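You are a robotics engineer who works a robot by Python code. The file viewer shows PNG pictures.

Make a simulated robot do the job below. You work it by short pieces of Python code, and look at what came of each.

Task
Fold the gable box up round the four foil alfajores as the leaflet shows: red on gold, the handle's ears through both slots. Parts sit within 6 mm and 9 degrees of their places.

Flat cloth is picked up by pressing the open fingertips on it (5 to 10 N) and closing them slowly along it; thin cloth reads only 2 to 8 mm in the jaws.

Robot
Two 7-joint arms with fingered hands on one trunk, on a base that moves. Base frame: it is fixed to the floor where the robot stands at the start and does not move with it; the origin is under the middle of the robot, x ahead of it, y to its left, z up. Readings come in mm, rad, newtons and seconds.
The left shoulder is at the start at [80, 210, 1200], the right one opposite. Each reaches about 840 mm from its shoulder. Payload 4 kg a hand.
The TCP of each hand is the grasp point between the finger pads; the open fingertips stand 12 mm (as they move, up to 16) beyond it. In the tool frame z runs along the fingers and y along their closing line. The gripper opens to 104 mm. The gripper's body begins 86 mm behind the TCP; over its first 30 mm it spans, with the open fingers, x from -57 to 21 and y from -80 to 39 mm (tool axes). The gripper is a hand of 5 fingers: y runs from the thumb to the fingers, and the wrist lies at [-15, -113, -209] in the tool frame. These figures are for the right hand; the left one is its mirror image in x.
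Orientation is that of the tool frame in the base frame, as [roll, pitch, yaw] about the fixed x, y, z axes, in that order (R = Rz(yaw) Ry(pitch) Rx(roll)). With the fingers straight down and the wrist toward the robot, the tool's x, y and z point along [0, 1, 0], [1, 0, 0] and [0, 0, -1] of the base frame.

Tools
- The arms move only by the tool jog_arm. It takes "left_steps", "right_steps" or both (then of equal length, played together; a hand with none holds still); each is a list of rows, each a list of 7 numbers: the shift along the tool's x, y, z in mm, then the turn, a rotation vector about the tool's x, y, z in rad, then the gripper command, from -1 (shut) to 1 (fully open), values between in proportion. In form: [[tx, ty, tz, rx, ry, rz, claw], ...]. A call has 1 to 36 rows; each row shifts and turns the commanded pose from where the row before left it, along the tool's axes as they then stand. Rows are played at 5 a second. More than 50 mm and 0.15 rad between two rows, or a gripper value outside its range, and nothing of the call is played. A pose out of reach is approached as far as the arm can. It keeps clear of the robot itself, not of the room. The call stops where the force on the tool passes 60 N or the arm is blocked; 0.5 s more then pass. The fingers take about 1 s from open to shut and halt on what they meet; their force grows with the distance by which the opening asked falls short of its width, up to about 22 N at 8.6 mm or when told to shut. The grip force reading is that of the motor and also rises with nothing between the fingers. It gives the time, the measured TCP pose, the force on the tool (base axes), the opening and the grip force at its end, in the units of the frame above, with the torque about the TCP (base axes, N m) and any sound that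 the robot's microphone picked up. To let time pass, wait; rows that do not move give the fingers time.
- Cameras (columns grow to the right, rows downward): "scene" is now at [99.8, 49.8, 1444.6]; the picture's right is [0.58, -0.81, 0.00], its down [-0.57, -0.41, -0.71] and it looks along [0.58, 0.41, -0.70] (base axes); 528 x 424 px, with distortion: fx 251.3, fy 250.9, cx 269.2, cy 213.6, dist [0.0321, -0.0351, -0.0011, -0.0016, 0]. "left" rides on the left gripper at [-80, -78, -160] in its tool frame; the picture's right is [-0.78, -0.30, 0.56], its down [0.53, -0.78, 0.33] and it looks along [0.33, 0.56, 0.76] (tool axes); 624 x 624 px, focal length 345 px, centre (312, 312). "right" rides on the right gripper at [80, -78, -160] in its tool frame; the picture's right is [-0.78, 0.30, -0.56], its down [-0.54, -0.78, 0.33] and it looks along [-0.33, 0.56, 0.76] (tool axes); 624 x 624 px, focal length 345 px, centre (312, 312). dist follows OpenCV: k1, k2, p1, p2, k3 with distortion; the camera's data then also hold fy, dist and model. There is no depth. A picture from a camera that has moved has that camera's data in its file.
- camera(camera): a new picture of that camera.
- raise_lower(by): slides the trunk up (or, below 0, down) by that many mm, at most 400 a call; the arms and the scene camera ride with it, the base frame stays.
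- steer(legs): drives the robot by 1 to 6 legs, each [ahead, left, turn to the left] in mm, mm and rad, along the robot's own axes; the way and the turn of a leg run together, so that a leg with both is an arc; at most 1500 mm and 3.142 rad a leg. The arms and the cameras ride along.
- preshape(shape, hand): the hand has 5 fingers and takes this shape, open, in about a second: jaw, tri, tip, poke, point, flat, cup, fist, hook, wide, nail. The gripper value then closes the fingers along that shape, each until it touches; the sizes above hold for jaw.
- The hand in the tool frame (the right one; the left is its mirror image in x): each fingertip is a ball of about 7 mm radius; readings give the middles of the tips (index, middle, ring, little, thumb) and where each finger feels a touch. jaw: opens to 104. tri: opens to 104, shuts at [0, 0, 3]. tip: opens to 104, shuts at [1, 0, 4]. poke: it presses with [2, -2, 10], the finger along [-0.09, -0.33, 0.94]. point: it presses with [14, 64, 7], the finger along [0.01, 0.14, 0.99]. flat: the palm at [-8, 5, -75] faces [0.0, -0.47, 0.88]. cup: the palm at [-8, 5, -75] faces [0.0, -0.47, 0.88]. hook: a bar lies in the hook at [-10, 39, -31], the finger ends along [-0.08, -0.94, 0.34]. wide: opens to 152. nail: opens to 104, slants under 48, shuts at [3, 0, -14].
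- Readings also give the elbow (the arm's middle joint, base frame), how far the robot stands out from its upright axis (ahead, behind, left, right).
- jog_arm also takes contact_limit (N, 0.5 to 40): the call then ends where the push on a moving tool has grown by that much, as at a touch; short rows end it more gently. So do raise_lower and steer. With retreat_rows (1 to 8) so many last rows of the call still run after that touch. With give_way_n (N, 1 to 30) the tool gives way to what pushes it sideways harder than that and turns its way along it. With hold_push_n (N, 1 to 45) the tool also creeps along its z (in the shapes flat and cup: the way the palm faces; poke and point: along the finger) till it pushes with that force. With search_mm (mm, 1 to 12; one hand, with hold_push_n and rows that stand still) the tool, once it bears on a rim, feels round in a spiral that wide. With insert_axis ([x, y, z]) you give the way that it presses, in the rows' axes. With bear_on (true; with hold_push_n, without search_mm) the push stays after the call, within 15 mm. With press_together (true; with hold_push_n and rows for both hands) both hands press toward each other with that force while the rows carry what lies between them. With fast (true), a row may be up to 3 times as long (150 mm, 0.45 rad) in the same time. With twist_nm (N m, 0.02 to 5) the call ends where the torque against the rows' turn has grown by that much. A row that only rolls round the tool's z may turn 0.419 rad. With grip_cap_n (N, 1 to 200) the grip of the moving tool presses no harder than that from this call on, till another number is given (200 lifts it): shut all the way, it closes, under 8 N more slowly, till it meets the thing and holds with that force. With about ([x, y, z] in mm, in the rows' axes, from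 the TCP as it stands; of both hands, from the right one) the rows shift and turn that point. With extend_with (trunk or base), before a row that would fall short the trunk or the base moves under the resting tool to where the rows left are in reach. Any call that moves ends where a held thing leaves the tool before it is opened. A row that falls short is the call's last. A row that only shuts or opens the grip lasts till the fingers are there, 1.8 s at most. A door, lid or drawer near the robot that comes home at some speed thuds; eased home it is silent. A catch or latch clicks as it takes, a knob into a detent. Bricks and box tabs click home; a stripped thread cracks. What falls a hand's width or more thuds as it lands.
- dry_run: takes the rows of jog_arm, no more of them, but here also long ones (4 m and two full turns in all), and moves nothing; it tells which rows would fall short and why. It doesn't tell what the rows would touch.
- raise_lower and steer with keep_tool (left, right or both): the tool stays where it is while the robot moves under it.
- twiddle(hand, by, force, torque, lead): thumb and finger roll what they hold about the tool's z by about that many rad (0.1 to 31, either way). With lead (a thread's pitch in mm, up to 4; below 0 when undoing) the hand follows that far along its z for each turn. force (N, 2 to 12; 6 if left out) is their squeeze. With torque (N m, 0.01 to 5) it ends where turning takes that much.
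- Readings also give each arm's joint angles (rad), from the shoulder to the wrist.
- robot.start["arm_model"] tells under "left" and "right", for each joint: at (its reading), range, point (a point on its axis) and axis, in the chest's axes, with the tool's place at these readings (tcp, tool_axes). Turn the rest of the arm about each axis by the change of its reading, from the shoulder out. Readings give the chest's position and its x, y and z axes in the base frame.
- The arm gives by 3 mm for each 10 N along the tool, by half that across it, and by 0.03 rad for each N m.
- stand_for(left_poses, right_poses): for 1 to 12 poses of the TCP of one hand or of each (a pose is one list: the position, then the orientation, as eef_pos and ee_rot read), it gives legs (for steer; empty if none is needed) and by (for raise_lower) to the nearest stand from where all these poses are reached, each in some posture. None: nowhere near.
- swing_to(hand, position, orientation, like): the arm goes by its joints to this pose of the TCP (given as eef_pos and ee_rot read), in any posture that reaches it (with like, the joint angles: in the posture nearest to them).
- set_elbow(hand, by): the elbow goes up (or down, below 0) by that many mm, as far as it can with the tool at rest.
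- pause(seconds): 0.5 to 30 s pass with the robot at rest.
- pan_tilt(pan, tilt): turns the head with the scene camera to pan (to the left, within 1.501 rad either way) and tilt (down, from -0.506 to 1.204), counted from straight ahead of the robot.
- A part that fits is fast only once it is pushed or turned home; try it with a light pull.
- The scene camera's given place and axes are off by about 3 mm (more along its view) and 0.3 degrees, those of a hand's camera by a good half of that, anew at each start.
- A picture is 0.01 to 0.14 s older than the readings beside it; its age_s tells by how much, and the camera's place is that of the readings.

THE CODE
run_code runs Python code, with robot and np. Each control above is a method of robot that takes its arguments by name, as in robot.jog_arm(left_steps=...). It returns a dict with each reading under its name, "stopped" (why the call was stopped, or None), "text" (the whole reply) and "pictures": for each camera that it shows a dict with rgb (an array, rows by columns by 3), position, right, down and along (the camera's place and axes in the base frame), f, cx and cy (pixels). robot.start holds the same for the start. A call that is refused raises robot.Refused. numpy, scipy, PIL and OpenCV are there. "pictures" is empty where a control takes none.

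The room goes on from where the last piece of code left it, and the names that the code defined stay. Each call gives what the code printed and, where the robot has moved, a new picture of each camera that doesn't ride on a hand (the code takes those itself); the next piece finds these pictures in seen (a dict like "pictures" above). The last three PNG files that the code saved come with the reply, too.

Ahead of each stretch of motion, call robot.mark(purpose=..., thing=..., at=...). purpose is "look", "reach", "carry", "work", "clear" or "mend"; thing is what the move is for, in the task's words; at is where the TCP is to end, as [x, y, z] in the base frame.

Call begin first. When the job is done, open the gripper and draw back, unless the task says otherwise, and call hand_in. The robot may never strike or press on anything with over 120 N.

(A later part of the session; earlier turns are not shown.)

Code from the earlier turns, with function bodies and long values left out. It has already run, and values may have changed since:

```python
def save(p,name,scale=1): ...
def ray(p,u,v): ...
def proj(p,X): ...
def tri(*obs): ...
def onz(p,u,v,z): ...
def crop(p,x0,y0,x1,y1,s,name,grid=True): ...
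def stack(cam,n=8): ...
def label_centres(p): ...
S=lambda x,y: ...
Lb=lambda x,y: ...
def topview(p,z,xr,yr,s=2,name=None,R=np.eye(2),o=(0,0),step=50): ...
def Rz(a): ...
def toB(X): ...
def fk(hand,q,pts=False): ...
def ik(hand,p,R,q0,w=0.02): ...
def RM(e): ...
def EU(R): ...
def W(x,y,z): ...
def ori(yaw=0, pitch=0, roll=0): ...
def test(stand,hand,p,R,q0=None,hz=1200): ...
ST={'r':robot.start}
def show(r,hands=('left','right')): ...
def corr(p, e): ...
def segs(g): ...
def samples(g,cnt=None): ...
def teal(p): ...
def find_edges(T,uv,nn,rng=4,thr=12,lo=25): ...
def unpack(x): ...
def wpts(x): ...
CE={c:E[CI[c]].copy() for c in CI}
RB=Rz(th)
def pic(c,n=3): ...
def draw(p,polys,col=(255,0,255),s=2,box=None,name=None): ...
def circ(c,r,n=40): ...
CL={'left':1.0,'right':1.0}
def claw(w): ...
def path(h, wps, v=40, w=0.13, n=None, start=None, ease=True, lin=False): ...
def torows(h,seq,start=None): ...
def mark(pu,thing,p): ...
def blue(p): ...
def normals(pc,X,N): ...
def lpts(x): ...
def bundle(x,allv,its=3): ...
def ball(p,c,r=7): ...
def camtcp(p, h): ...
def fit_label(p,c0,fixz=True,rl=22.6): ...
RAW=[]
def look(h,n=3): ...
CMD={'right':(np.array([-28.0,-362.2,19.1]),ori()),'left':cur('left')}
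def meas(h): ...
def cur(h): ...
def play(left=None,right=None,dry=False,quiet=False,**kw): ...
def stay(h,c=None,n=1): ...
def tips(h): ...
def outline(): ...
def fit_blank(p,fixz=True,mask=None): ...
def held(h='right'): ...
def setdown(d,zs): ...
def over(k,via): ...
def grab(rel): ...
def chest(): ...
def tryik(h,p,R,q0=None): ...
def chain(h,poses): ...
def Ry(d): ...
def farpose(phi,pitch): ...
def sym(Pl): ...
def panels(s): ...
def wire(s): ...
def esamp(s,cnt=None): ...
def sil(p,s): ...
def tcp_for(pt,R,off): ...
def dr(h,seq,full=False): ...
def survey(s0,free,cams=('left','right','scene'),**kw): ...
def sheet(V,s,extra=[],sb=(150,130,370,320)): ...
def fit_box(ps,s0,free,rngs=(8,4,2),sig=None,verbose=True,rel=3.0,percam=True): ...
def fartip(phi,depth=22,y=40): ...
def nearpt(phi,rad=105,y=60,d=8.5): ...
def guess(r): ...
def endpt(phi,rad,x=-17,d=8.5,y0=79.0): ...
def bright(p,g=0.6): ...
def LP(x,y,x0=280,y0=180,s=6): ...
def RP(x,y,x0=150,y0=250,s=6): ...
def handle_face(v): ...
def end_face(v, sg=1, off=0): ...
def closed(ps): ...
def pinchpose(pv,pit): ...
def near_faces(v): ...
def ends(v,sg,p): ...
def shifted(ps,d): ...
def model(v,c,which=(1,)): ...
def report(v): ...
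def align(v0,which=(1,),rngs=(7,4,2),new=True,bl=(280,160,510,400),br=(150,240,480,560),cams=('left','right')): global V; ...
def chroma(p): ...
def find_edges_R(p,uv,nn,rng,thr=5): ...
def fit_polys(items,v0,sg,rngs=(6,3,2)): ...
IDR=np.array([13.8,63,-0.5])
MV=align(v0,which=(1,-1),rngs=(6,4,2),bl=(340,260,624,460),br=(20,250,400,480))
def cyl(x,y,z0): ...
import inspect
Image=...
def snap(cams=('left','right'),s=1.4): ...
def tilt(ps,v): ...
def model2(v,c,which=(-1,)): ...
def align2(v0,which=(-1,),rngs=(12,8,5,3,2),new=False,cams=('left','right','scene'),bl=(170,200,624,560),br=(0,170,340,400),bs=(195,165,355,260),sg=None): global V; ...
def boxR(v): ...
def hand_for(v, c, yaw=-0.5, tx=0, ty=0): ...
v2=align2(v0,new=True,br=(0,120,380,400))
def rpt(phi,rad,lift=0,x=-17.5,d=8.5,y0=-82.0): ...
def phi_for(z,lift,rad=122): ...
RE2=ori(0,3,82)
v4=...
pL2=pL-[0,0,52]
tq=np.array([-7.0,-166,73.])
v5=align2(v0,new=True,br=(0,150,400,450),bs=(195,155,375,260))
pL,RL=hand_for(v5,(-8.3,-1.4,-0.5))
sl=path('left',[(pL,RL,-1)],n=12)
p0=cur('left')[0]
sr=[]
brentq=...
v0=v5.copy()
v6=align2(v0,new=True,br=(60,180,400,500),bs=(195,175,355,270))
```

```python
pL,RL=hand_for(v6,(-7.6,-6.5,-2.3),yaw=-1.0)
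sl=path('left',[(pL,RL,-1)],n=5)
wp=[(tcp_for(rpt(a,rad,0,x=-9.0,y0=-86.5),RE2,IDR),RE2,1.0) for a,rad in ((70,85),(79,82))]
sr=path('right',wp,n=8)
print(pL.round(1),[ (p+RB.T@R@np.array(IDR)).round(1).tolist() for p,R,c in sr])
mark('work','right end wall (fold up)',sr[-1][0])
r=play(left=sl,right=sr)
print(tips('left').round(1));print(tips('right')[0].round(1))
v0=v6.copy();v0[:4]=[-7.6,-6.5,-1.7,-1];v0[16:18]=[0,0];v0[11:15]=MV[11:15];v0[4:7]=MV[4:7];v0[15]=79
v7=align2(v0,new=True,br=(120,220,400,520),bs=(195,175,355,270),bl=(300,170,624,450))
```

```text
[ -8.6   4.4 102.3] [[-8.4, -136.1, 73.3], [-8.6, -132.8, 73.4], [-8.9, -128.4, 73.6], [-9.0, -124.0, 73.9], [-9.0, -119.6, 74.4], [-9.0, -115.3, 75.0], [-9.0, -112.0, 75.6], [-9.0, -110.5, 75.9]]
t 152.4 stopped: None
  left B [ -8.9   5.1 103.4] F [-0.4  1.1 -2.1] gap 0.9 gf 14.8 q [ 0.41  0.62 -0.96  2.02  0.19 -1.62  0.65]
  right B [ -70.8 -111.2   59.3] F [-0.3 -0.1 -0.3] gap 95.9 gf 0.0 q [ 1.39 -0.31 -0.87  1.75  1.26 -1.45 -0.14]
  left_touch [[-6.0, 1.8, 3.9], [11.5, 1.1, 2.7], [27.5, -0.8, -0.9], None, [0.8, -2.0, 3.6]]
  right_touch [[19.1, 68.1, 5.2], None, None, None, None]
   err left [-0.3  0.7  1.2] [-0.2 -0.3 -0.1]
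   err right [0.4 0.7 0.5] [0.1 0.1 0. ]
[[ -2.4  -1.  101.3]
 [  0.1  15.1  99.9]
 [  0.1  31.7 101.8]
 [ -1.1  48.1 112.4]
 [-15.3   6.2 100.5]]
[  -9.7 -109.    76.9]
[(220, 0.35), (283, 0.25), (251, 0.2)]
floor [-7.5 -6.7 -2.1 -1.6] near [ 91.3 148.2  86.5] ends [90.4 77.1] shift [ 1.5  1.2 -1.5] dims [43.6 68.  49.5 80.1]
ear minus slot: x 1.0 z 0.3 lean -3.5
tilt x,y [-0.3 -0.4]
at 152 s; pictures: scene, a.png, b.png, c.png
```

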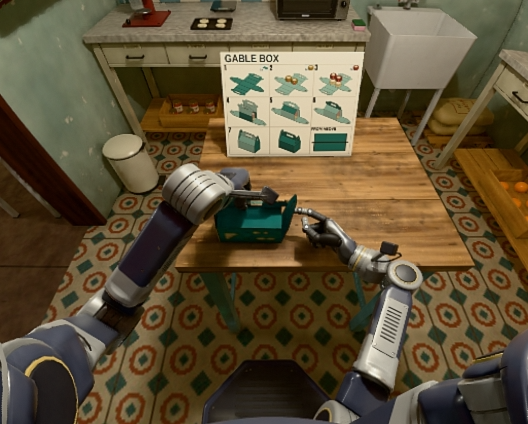

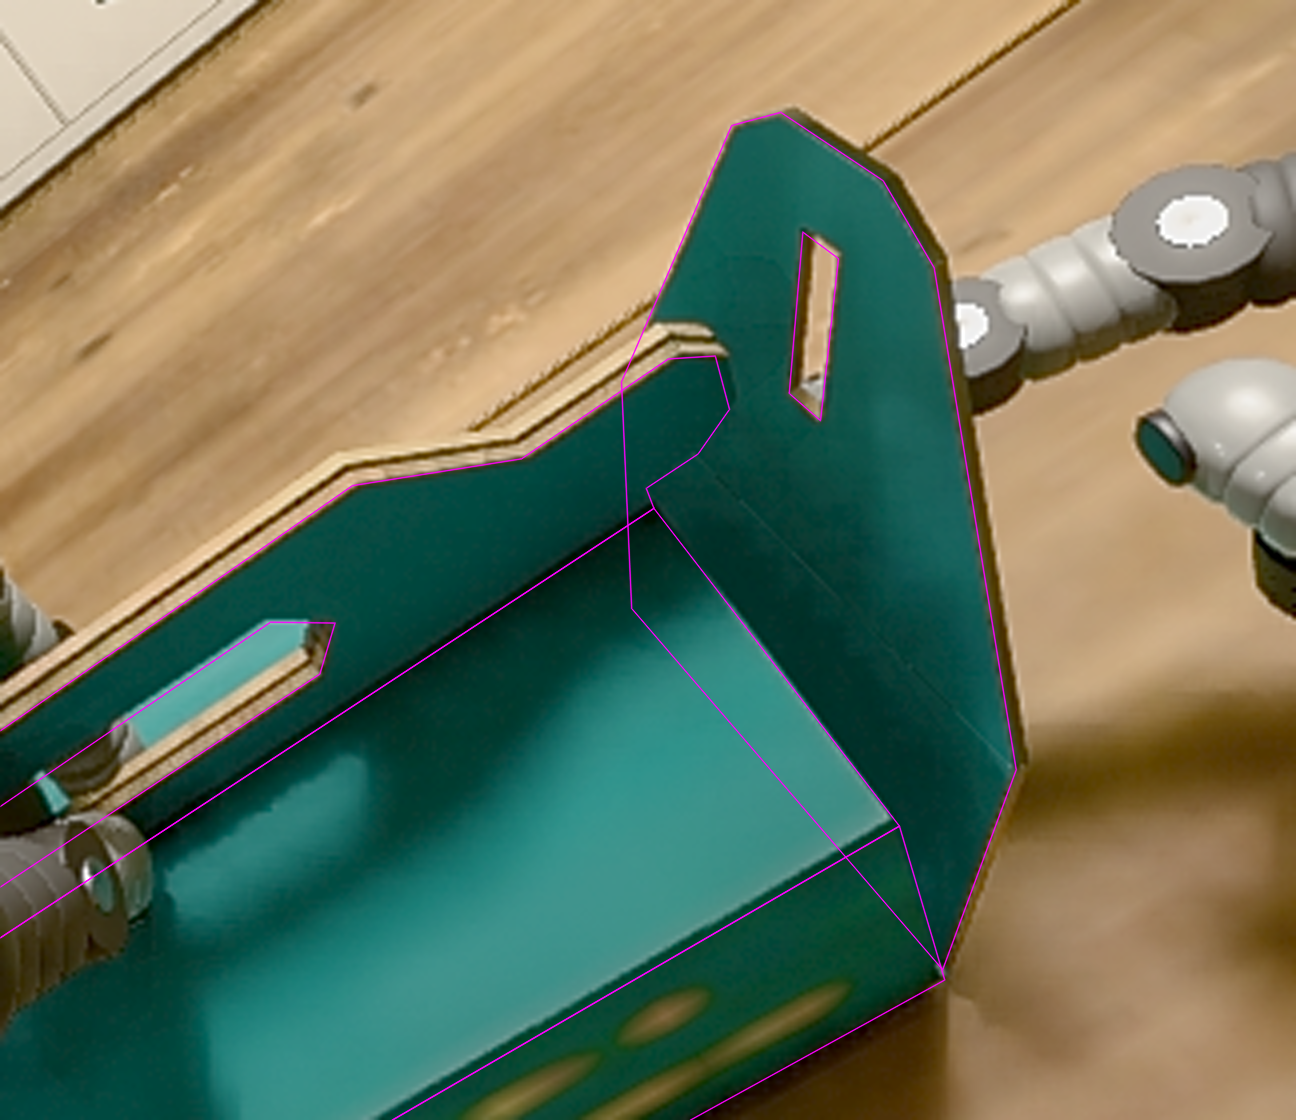

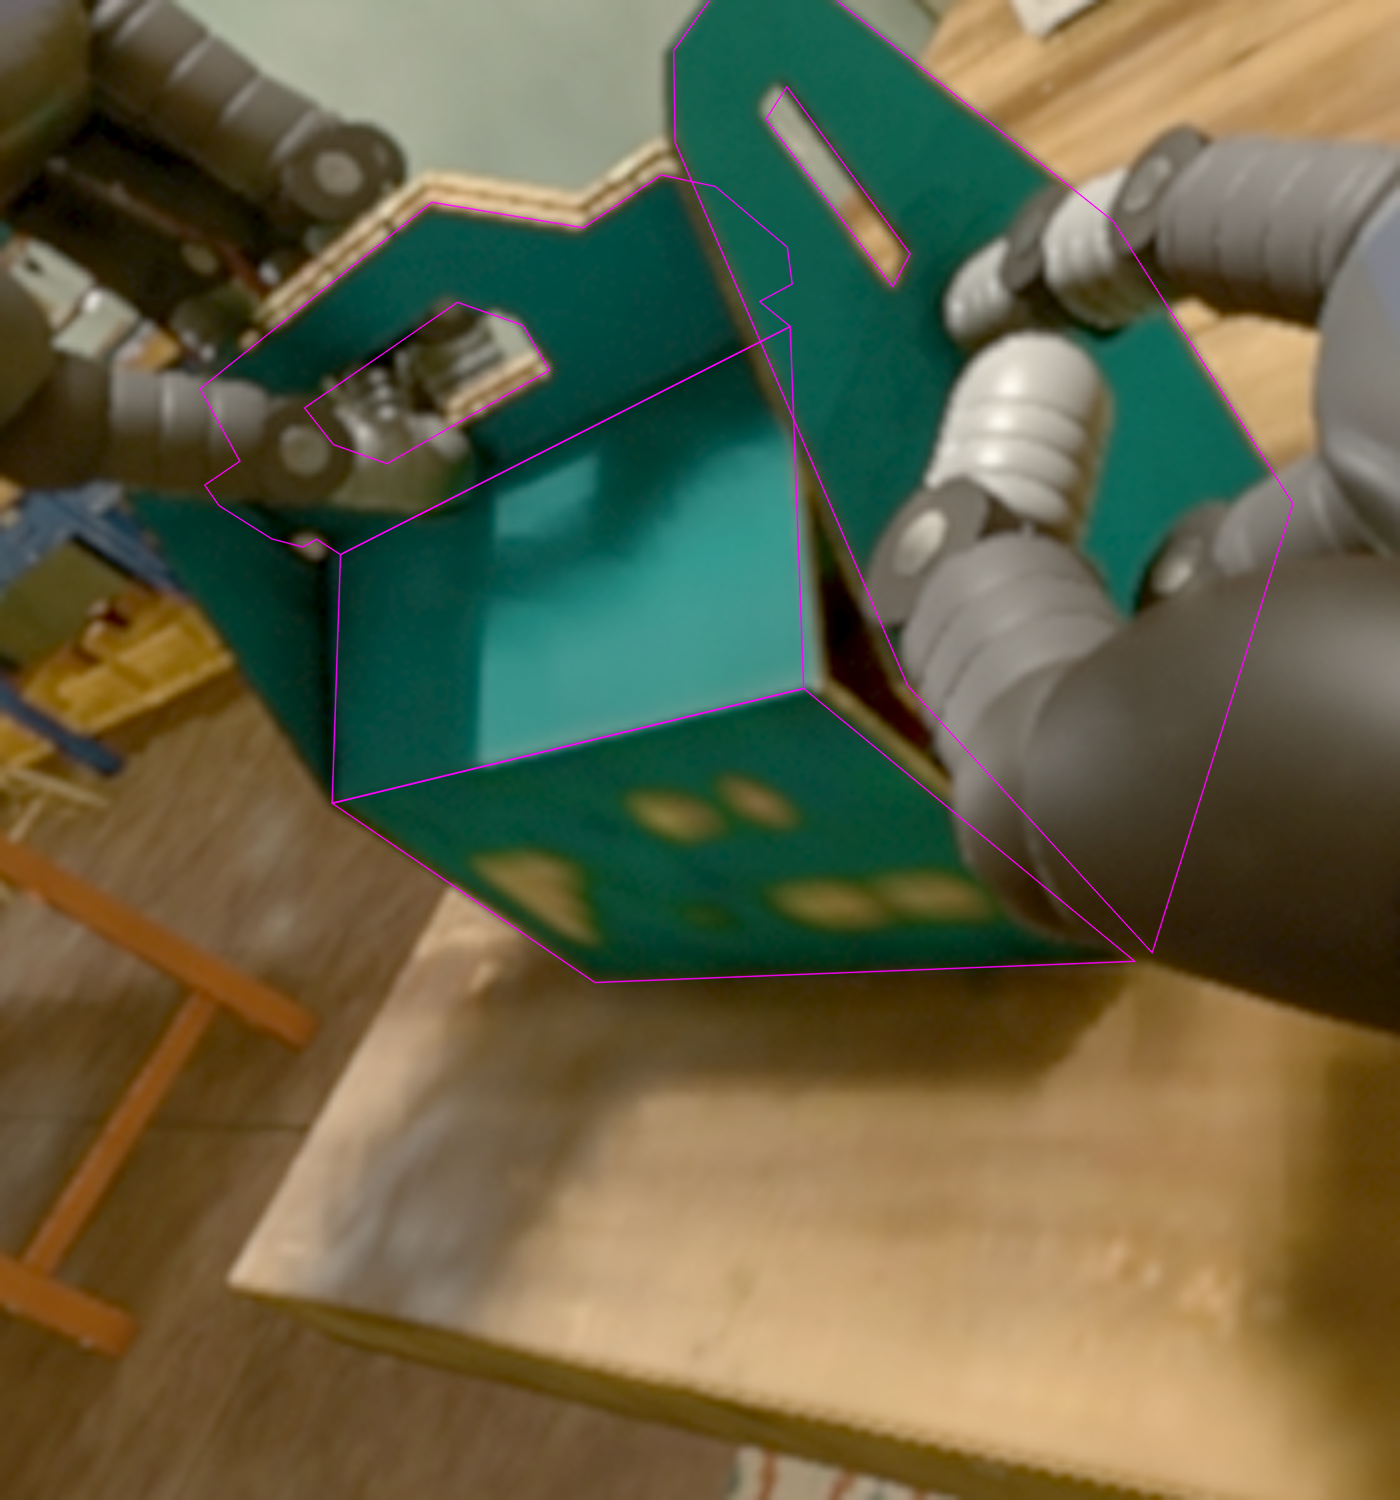

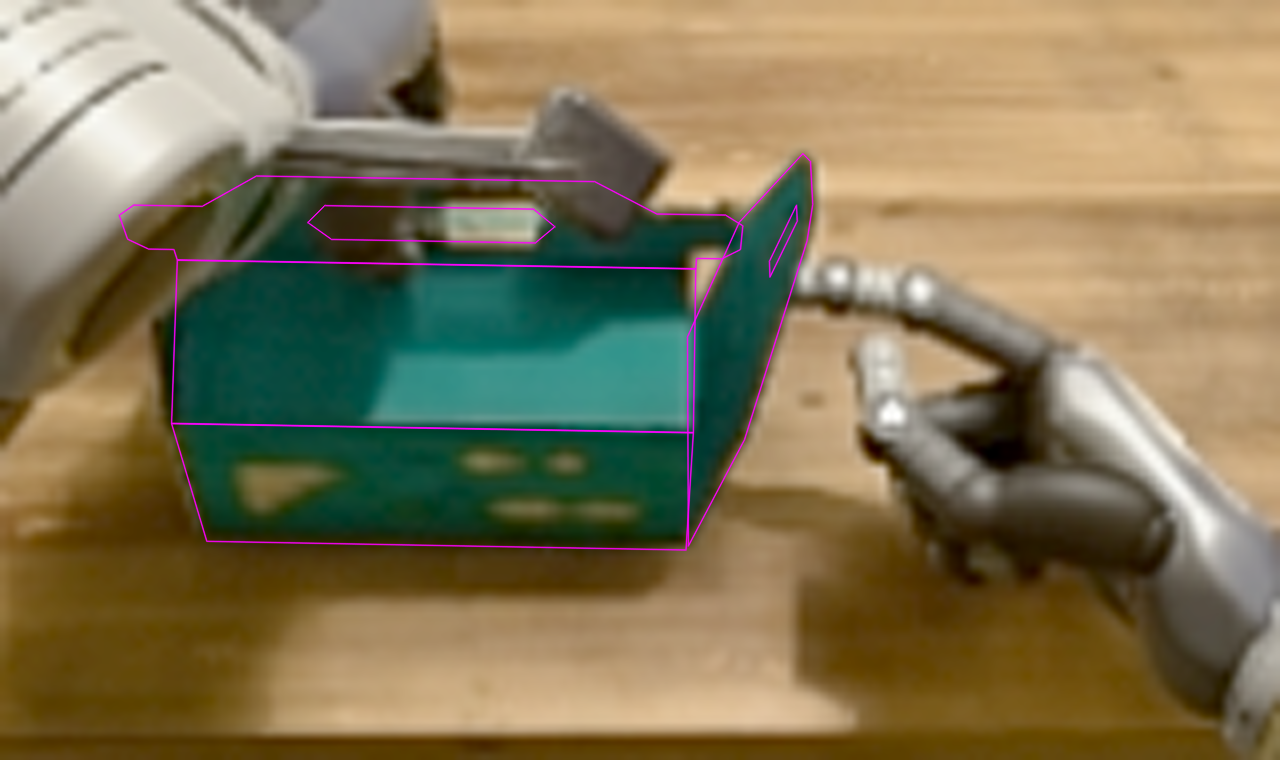

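```python
pm,Rm=meas('right');pc,Rc=cur('right');CMD['right']=(0.5*(pm+pc),Rc)
t0=cur('right')[0]+RB.T@RE2@np.array(IDR);print(t0.round(1))
ys=[-107,-104,-101,-98.5,-96.3,-94.3,-92.6,-91.2,-90.2]
sr=[(tcp_for((-9.6,y,np.interp(y,[-109,-99,-90],[76.9,78,78.4])),RE2,IDR),RE2,1.0) for y in ys]
p,R=cur('left');sl=[(p-[0,0,0.5],R,-1),(p-[0,0,1.0],R,-1)]
mark('work','right end wall (slot over the ears)',sr[-1][0])
r=play(left=sl,right=sr,contact_limit=7)
print(tips('left').round(1));print(tips('right')[0].round(1))
v0=v7.copy();v0[11:15]=MV[11:15];v0[15]=88
v8=align2(v0,new=True,br=(120,220,400,520),bs=(195,175,355,270),bl=(300,170,624,450),rngs=(8,5,3,2))
```

```text
[  -8.7 -110.    76.2]
t 154.7 stopped: None
  left B [ -8.5   5.  103. ] F [-0.2  2.7  0.9] gap 0.9 gf 15.1 q [ 0.4   0.62 -0.96  2.02  0.18 -1.62  0.65]
  right B [-72.9 -93.6  62.4] F [ 0.5 -3.9 -0.6] gap 95.9 gf 0.0 q [ 1.35 -0.36 -0.87  1.78  1.22 -1.42 -0.14]
  left_touch [[-5.6, 2.1, 3.6], [9.8, 0.3, 2.7], [26.5, -1.3, -0.6], None, [0.5, -2.1, 2.5]]
  right_touch [[16.3, 67.2, 5.1], None, None, None, None]
  heard click, click
   err left [0.2 0.4 1.5] [-0.2 -0.2 -0.1]
   err right [-1.1 -2.   1.1] [ 0.2  0.2 -0.5]
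[[ -2.   -1.1 100.9]
 [  0.3  14.6 100.4]
 [  0.4  31.6 101.4]
 [ -0.7  48.  112. ]
 [-15.    6.1 100.1]]
[-10.6 -92.2  79.3]
[(227, 0.24), (197, 0.22), (220, 0.36)]
floor [-6.8 -7.1 -1.6 -1.4] near [ 90.7 149.6  86.7] ends [90.4 89.7] shift [ 1.8  0.8 -2.5] dims [43.9 68.8 49.8 79.9]
ear minus slot: x 0.9 z 0.2 lean -3.3
tilt x,y [-0.2 -0.6]
at 155 s; pictures: scene, a.png, b.png, c.png
```

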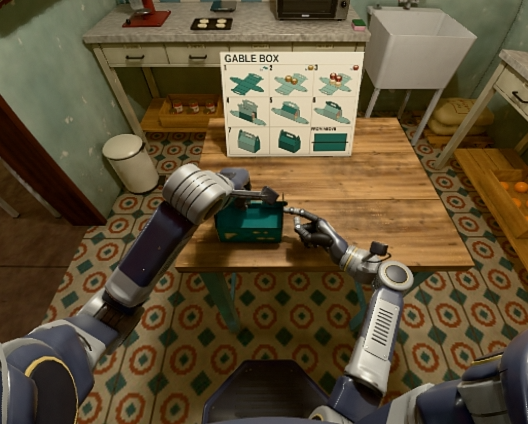

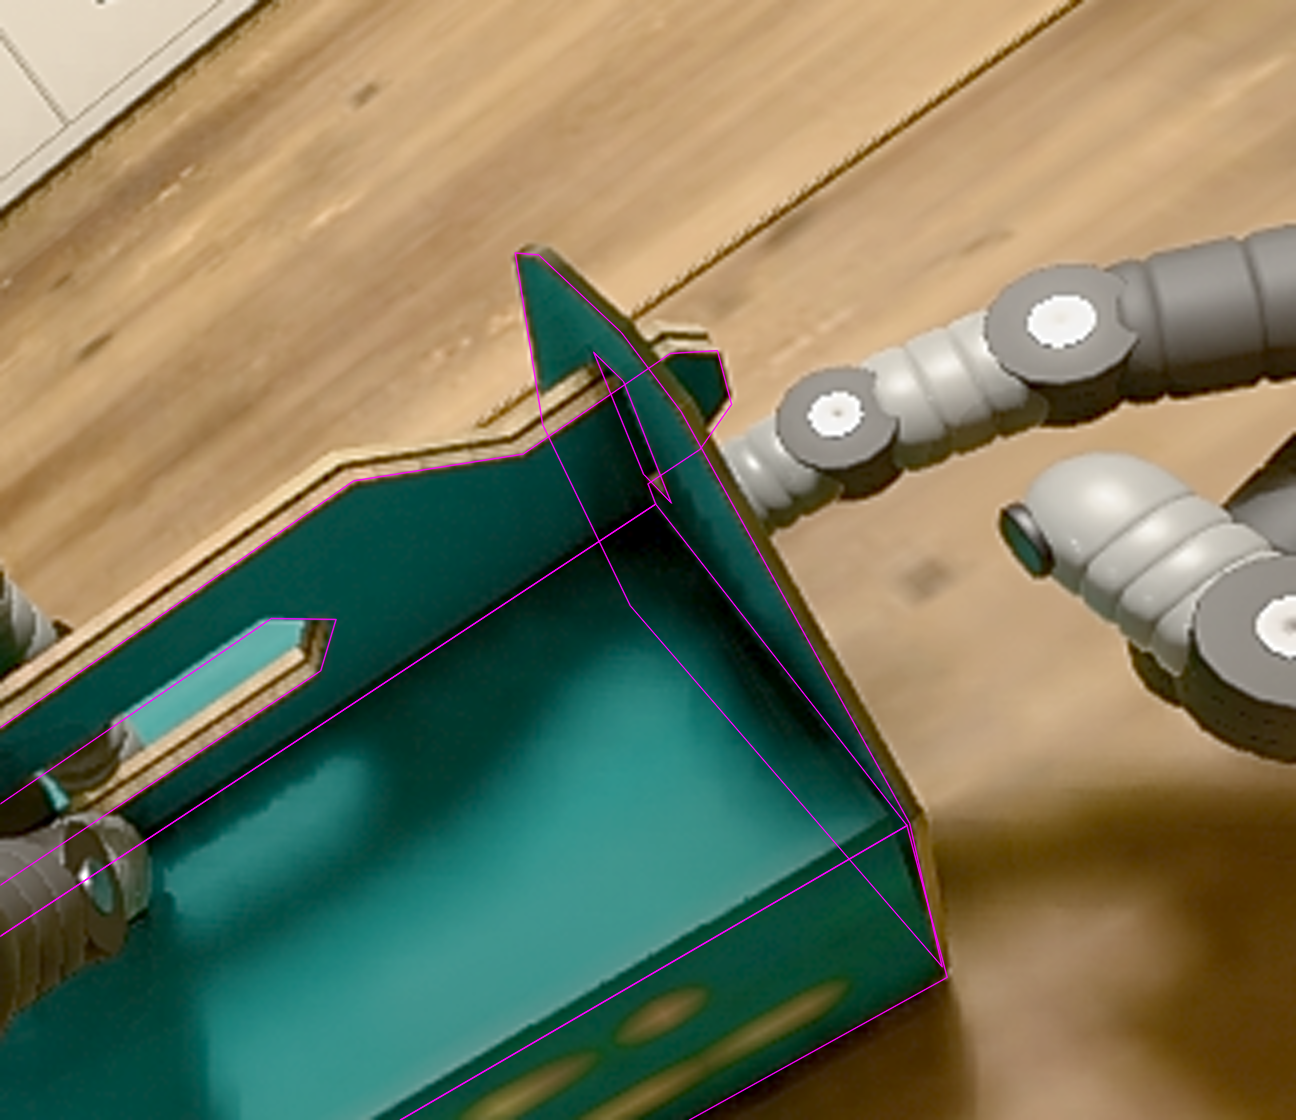

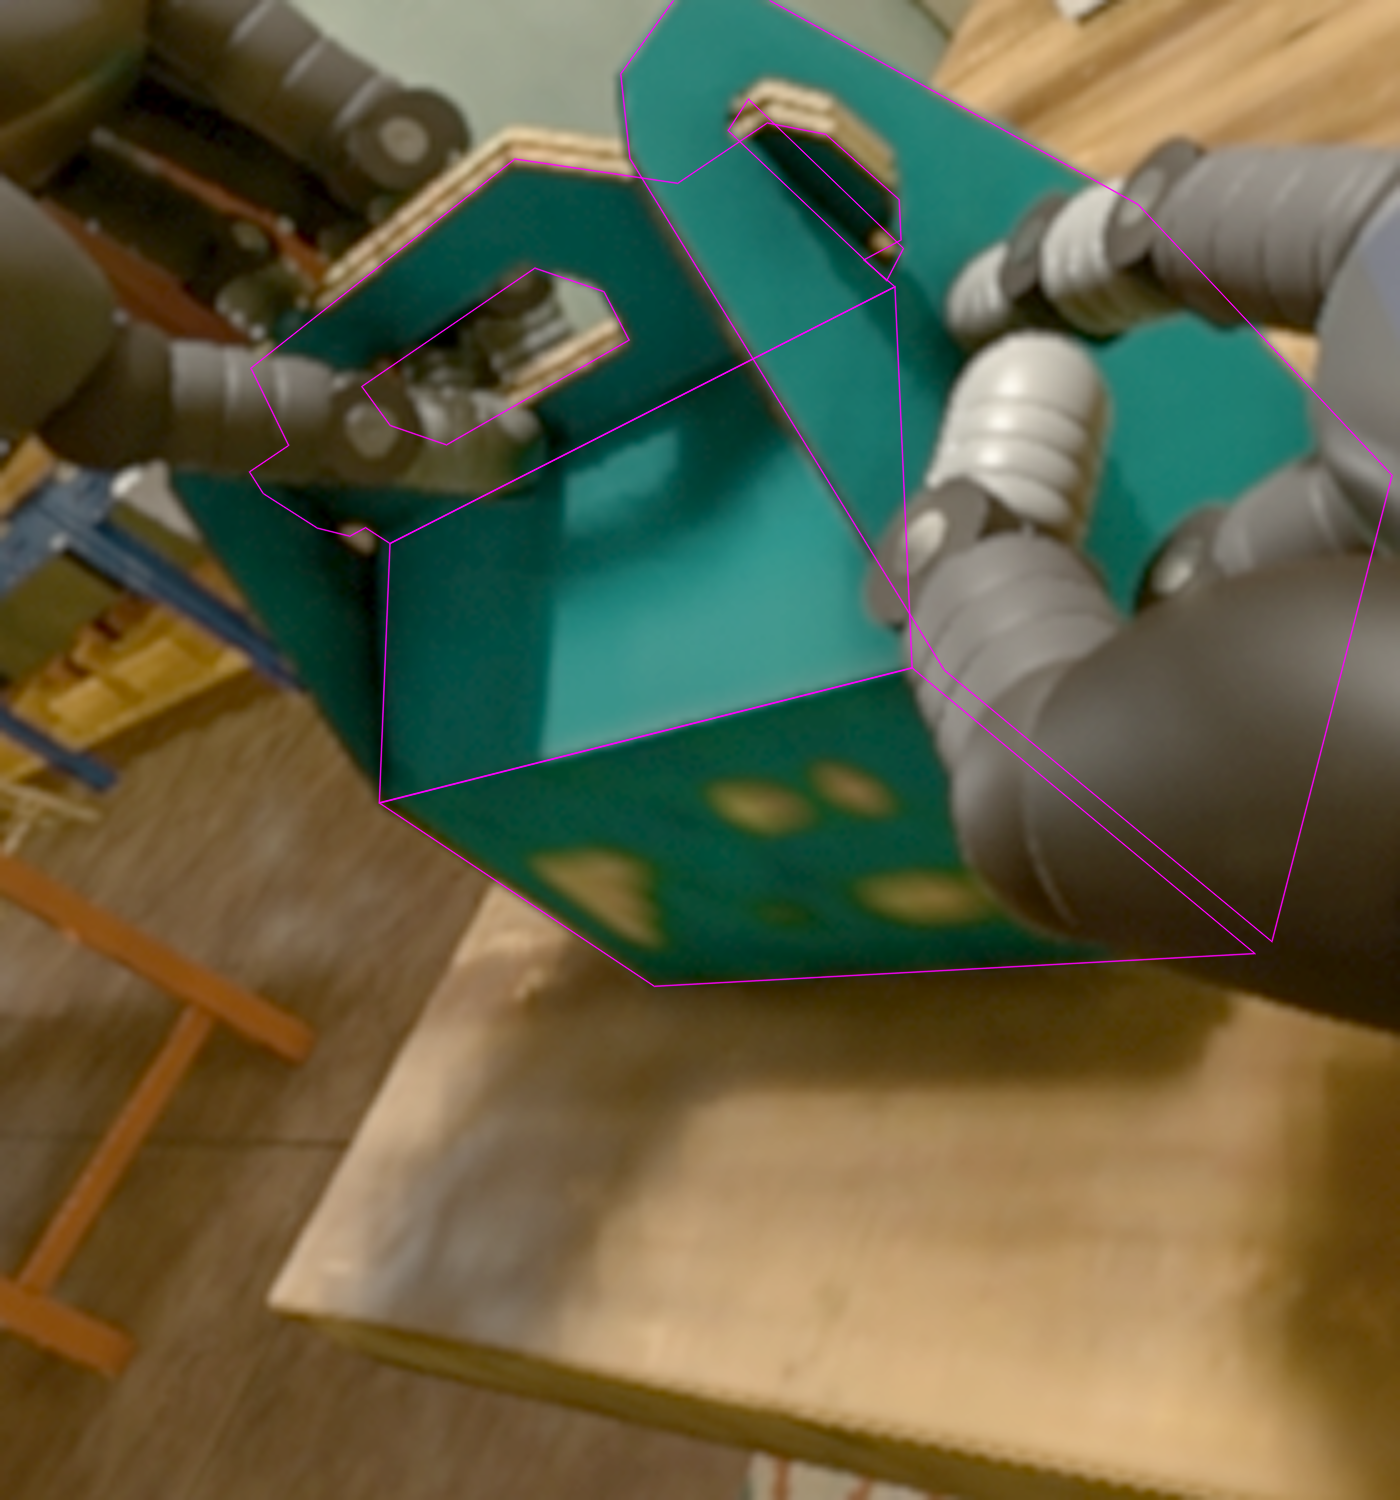

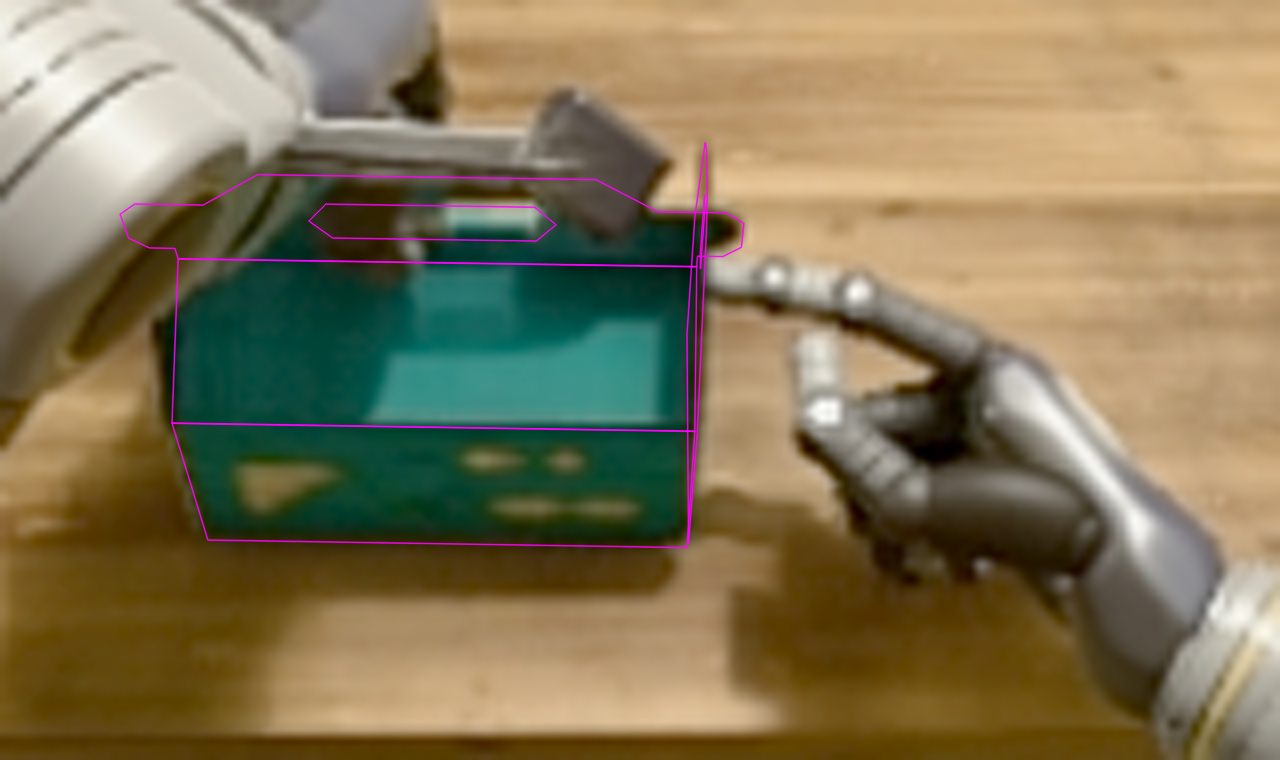

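```python
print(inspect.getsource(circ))
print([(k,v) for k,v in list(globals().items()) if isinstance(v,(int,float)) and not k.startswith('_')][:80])
print(len(RAW),[(i,h,toB(p['position']).round(0).tolist()) for i,(h,p) in enumerate(RAW) if i>=len(RAW)-42 and h=='right'])
```

```text
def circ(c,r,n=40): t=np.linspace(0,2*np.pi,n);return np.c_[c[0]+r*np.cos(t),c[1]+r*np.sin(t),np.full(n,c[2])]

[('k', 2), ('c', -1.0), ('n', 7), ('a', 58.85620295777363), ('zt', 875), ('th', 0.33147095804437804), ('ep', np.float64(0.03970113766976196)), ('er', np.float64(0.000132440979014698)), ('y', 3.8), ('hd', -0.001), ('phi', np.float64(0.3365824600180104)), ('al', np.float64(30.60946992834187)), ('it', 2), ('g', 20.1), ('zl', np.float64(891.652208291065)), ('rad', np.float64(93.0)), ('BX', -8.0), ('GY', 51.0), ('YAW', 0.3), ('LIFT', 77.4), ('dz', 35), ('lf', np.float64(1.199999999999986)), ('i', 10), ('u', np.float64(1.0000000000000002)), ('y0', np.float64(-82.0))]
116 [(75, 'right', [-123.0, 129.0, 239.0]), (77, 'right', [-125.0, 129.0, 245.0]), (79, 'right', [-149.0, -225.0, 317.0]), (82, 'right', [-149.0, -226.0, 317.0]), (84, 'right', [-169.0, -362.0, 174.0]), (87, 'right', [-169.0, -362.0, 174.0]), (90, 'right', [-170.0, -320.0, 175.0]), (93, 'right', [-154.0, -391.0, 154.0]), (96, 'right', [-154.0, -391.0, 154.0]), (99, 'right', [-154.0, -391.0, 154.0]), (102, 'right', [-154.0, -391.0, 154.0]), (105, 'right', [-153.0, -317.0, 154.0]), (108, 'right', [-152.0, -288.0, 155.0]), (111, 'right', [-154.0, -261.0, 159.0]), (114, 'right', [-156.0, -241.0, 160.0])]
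at 155 s; pictures: none, as the robot has not moved
```

```python
def stackpolys(v,dg=(0,0),dr_=(0,0)):
    v=np.r_[v,0,0][:18];Rb=boxR(v);out=[]
    for z0,d in ((1,dg),(31,dr_)):
        for z in (4,26):
            out.append(circ(np.array([d[0],-38+d[1],z0+z]),34.8)@Rb.T+v[:3]+v[8:11])
    return out
def rgbview(i,v,box,name,**kw):
    p=corr(RAW[i][1],CE['right']);return draw(bright(p),stackpolys(v,**kw),s=max(1,900//(box[2]-box[0])),box=box,name=name)
a=rgbview(82,MV,(170,320,290,440),None)
b=rgbview(87,v2,(50,190,190,330),None)
c_=rgbview(105,v5,(145,240,285,380),None)
h=min(a.shape[0],b.shape[0],c_.shape[0])
Image.fromarray(a).save('a.png');Image.fromarray(b).save('b.png');Image.fromarray(c_).save('c.png')
```

```text
at 155 s; pictures: a.png, b.png, c.png
```

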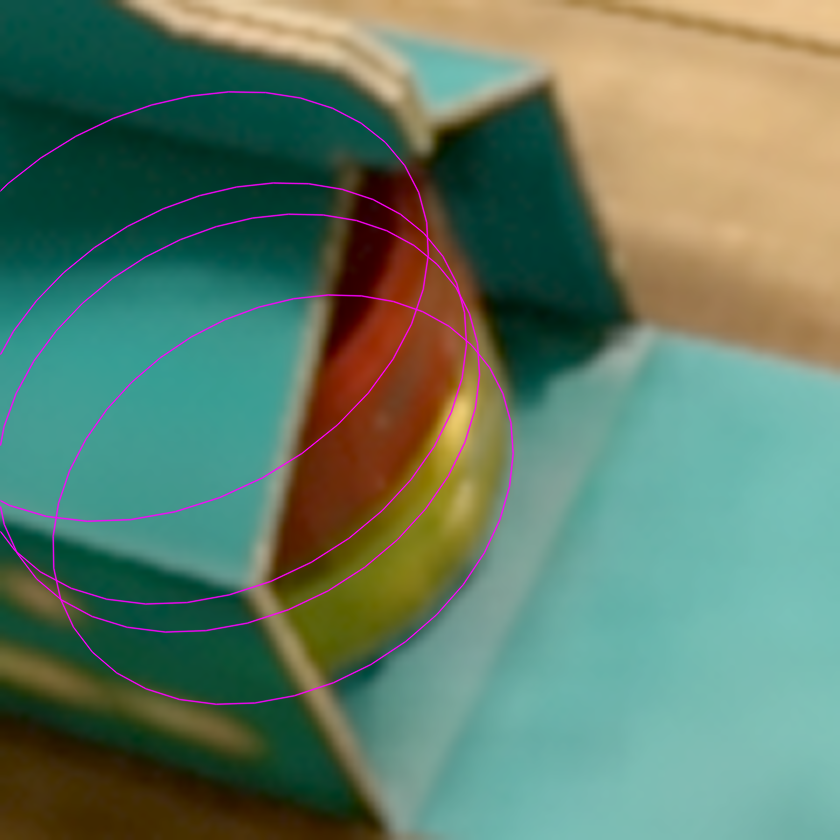

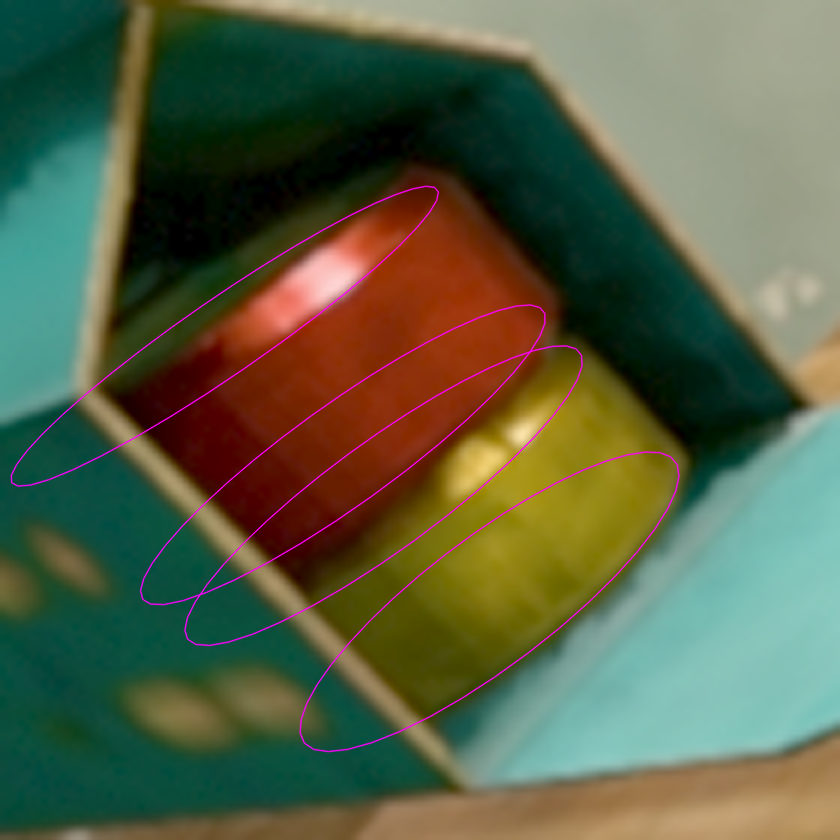

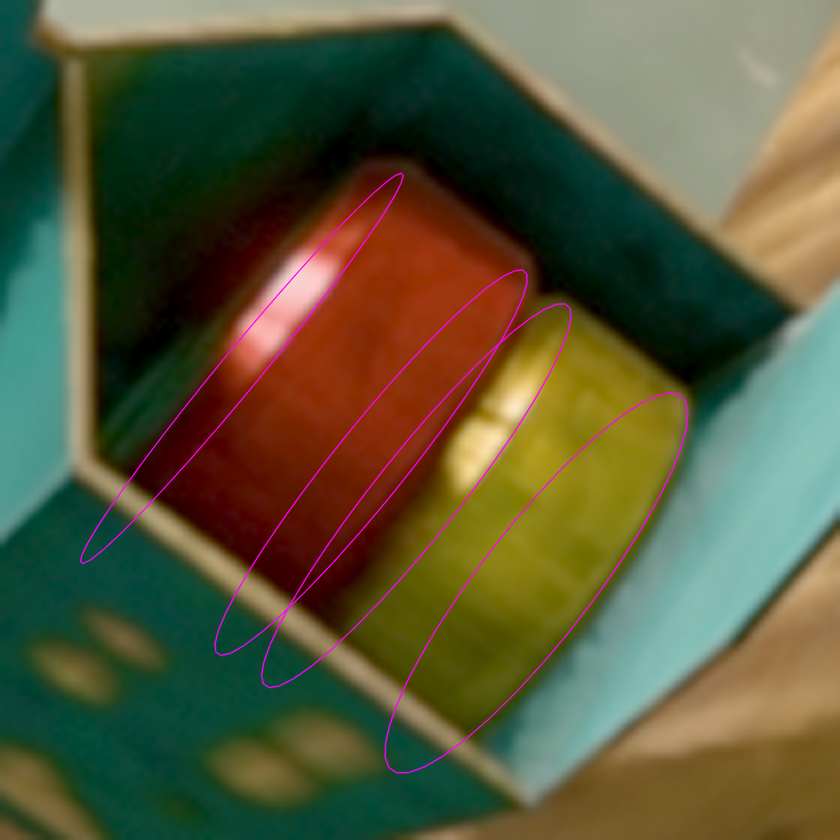

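```python
pm,Rm=meas('right');CMD['right']=(pm+[0.5,1.2,-0.5],cur('right')[1])
pl,Rl=cur('left')
sl=[(pl,Rl,-1),(pl,Rl,claw(10)),(pl+[0,0,0.5],Rl,claw(26)),(pl+[0,0,2],Rl,claw(40))]
CL0=CL['left'];CL['left']=claw(40)
sl+=path('left',[(pl+[-1,0,60],Rl,claw(75)),((-25,60,205),ori(0,5,-18),1.0),((-60,160,215),ori(0,5,-32),1.0)],v=30,start=(sl[-1][0],Rl))
CL['left']=CL0
pr,Rr_=cur('right')
sr=path('right',[(pr+[0,-22,2],Rr_,1.0),((-80,-215,150),ori(0,5,52),1.0)],n=len(sl)-2,v=18)
print(len(sl),len(sr));print([p.round(0).tolist() for p,R,c in sl]);print([(p+RB.T@R@np.array(IDR)).round(0).tolist() for p,R,c in sr])
play(left=sl,right=sr,dry=True)
```

```text
14 12
[[-9.0, 5.0, 102.0], [-9.0, 5.0, 102.0], [-9.0, 5.0, 102.0], [-9.0, 5.0, 104.0], [-9.0, 5.0, 116.0], [-9.0, 5.0, 139.0], [-10.0, 5.0, 164.0], [-14.0, 21.0, 186.0], [-22.0, 49.0, 202.0], [-30.0, 75.0, 208.0], [-38.0, 101.0, 212.0], [-48.0, 128.0, 214.0], [-56.0, 150.0, 215.0], [-60.0, 160.0, 215.0]]
[[-10.0, -97.0, 79.0], [-10.0, -108.0, 80.0], [-10.0, -121.0, 83.0], [-11.0, -134.0, 87.0], [-11.0, -146.0, 93.0], [-12.0, -157.0, 101.0], [-13.0, -169.0, 111.0], [-14.0, -179.0, 122.0], [-15.0, -189.0, 135.0], [-16.0, -198.0, 149.0], [-18.0, -204.0, 161.0], [-18.0, -207.0, 167.0]]
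every row is in reach
left fingertips at the last pose, as now bent (base frame): [[407.0, 680.0, 1080.0], [403.0, 694.0, 1072.0], [397.0, 709.0, 1065.0], [389.0, 726.0, 1068.0], [392.0, 681.0, 1078.0]]
right fingertips at the last pose, as now bent (base frame): [[557.0, 352.0, 1031.0], [510.0, 272.0, 1041.0], [512.0, 258.0, 1033.0], [516.0, 249.0, 1026.0], [532.0, 323.0, 1048.0]]
at 155 s; pictures: scene
```

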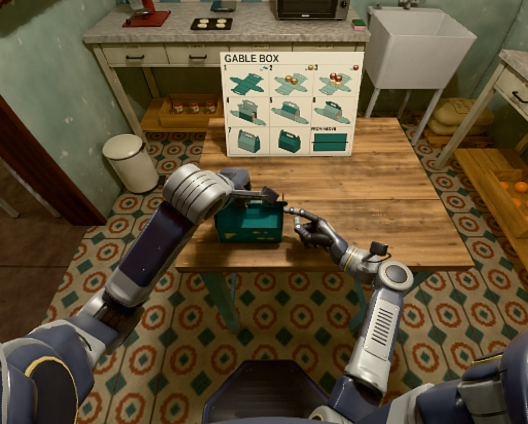

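```python
mark('clear','gable box',sl[-1][0])
r=play(left=sl[:4],right=sr[:4])
print(tips('left').round(1))
if not r['stopped'] and not r.get('left_touch') and r['left_finger_gap']>25:
    r=play(left=sl[4:],right=sr[4:])
    snap(('left','right','scene'))
else:
    snap()
```

```text
t 156.0 stopped: None
  left B [ -9.2   4.7 103.8] F [-0.5  0.1  0. ] gap 29.7 gf 0.0 q [ 0.4   0.62 -0.96  2.02  0.19 -1.62  0.65]
  right B [ -73.  -137.1   71.7] F [-0.2 -0.6  0.4] gap 0.0 gf 0.0 q [ 1.41 -0.24 -0.88  1.83  1.22 -1.48 -0.07]
   err left [-0.6  0.  -0.1] [-0.1 -0.2 -0.1]
   err right [-0.3 -0.8  1.9] [-0.2  0.1  0.5]
[[ 15.4  -4.6 103.6]
 [ 13.7  12.3 103.4]
 [ 15.6  29.7 104.8]
 [ 17.3  45.5 114.8]
 [-35.    7.8  97.3]]
t 158.5 stopped: None
  left B [-61.8 161.1 216.6] F [-0.8 -0.7  0. ] gap 101.6 gf 0.1 q [ 0.96  0.72 -0.49  2.13  1.12 -1.8   0.55]
  right B [ -79.3 -213.9  148.2] F [0.8 0.8 0.6] gap 0.0 gf 0.0 q [ 1.35  0.27 -0.88  2.14  1.19 -1.54  0.34]
   err left [-1.8  1.1  1.6] [-0.1 -0.2  0.1]
   err right [ 0.7  1.1 -1.8] [0.2 0.1 0.4]
at 158 s; pictures: scene, now_left.png, now_right.png, now_scene.png
```

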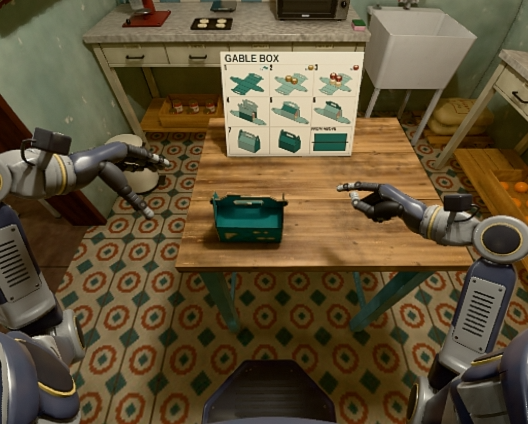

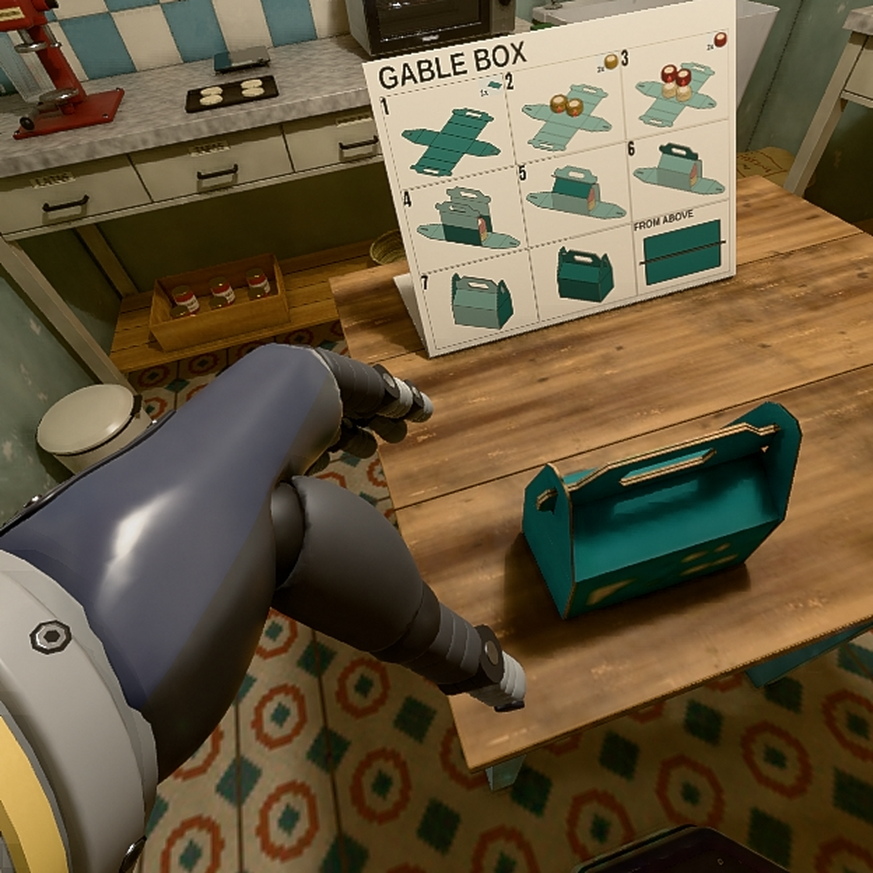

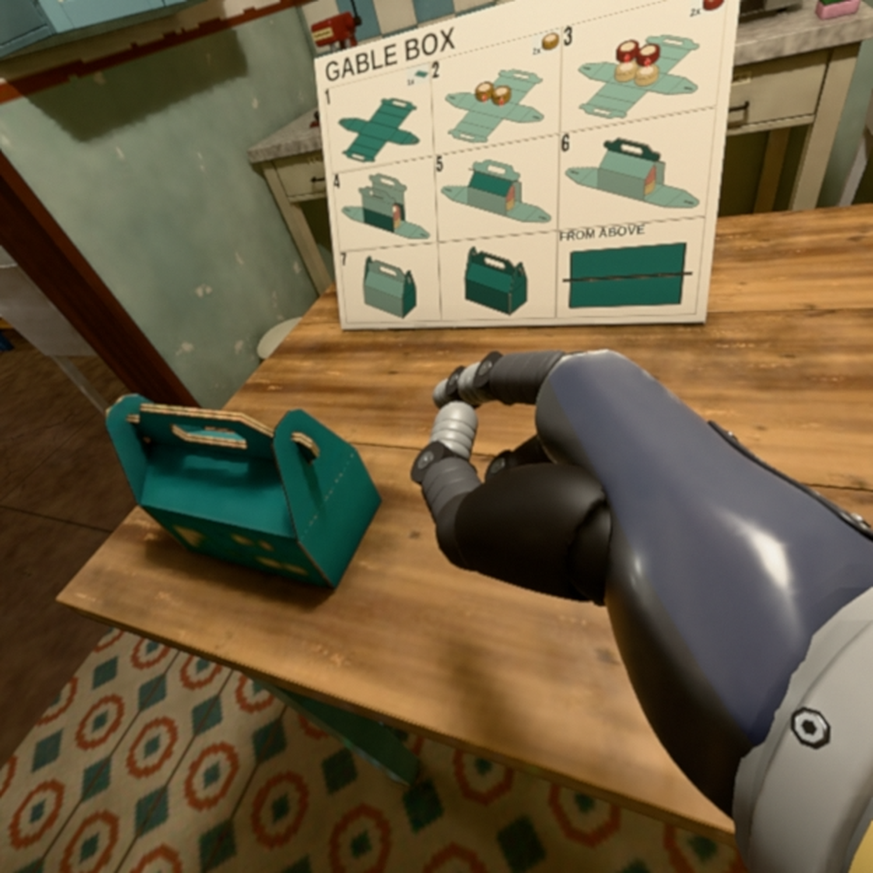

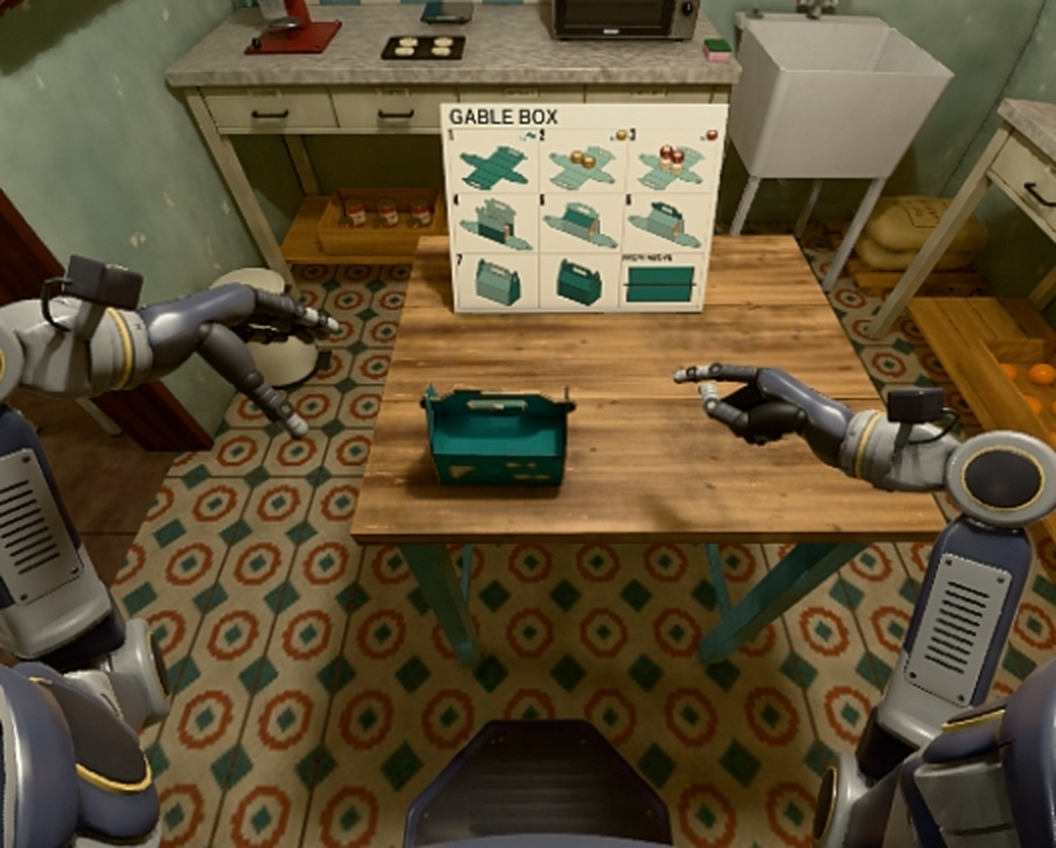

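```python
print([c for p,R,c in sr], CL)
print(ST['r']['text'][:1500])
v0=v8.copy();v0[11:15]=MV[11:15];v0[8:11]=0;v0[16:18]=0
v9=align2(v0,which=(1,-1),new=True,bl=(355,270,595,460),br=(55,260,295,440),bs=(195,175,305,255),rngs=(7,4,2))
```

```text
[1.0, 1.0, 1.0, 1.0, 1.0, 1.0, 1.0, 1.0, 1.0, 1.0, 1.0, 1.0] {'left': 1.0, 'right': 1.0}
clock: 158.5
left_eef_pos: [396.5, 684.9, 1081.4]
left_ee_rot: [3.035, 0.558, 1.848]
left_force: [-0.5, -0.9, 0.0]
left_torque: [-0.02, -0.03, 0.02]
left_finger_gap: 101.6
left_finger_force: 0.1
left_shape: jaw
left_fingertips: [[-5.8, 58.8, 3.7], [11.2, 59.0, 4.1], [27.7, 58.8, 0.6], [43.1, 55.0, -17.0], [-0.1, -59.7, 2.0]]
left_joint angles: [0.956, 0.724, -0.492, 2.133, 1.115, -1.805, 0.545]
left_elbow: [110.5, 750.6, 968.9]
right_eef_pos: [502.0, 324.6, 1013.0]
right_ee_rot: [3.002, -0.906, 2.019]
right_force: [0.5, 1.0, 0.6]
right_torque: [0.02, -0.03, 0.02]
right_finger_gap: 0.0
right_finger_force: 0.0
right_shape: point
right_fingertips: [[14.0, 63.0, 0.1], [-10.0, -6.9, -56.5], [-25.0, -9.3, -62.7], [-36.9, -10.8, -67.2], [18.4, 30.9, -27.3]]
right_joint angles: [1.347, 0.271, -0.881, 2.136, 1.194, -1.538, 0.337]
right_elbow: [228.9, 105.9, 909.2]
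left joints allow a turn about the tool's z of: [3.491, -2.269]
right joints allow a turn about the tool's z of: [2.967, -3.316]
trunk travel left (down, up): [-577.0, 263.0]
robot x, y, heading: [61.9, 342.5, 0.331]
stands out: [503.0, 270.0, 437.0, 393.0]
chest position: [64.0, 344.9, 1201.1]
chest axes: [[0.9451, 0.3269, -0.0017], [-0.3269, 0.9451, -0.0004], [0.0015, 0.0009, 1.0]]
head pan, tilt: [0.0, 0.922]
[(421, 0.21), (392, 0.3), (347, 0.56)]
floor [-8.9 -7.2 -1.2 -1.5] near [ 91.7 148.1  86.2] ends [90.5 90. ] shift [ 2.7  1.3 -2.7] dims [43.8 68.  49.2 80.9]
ear minus slot: x 0.9 z 0.2 lean -3.8
tilt x,y [-0.6 -0.7]
at 158 s; pictures: a.png, b.png, c.png
```

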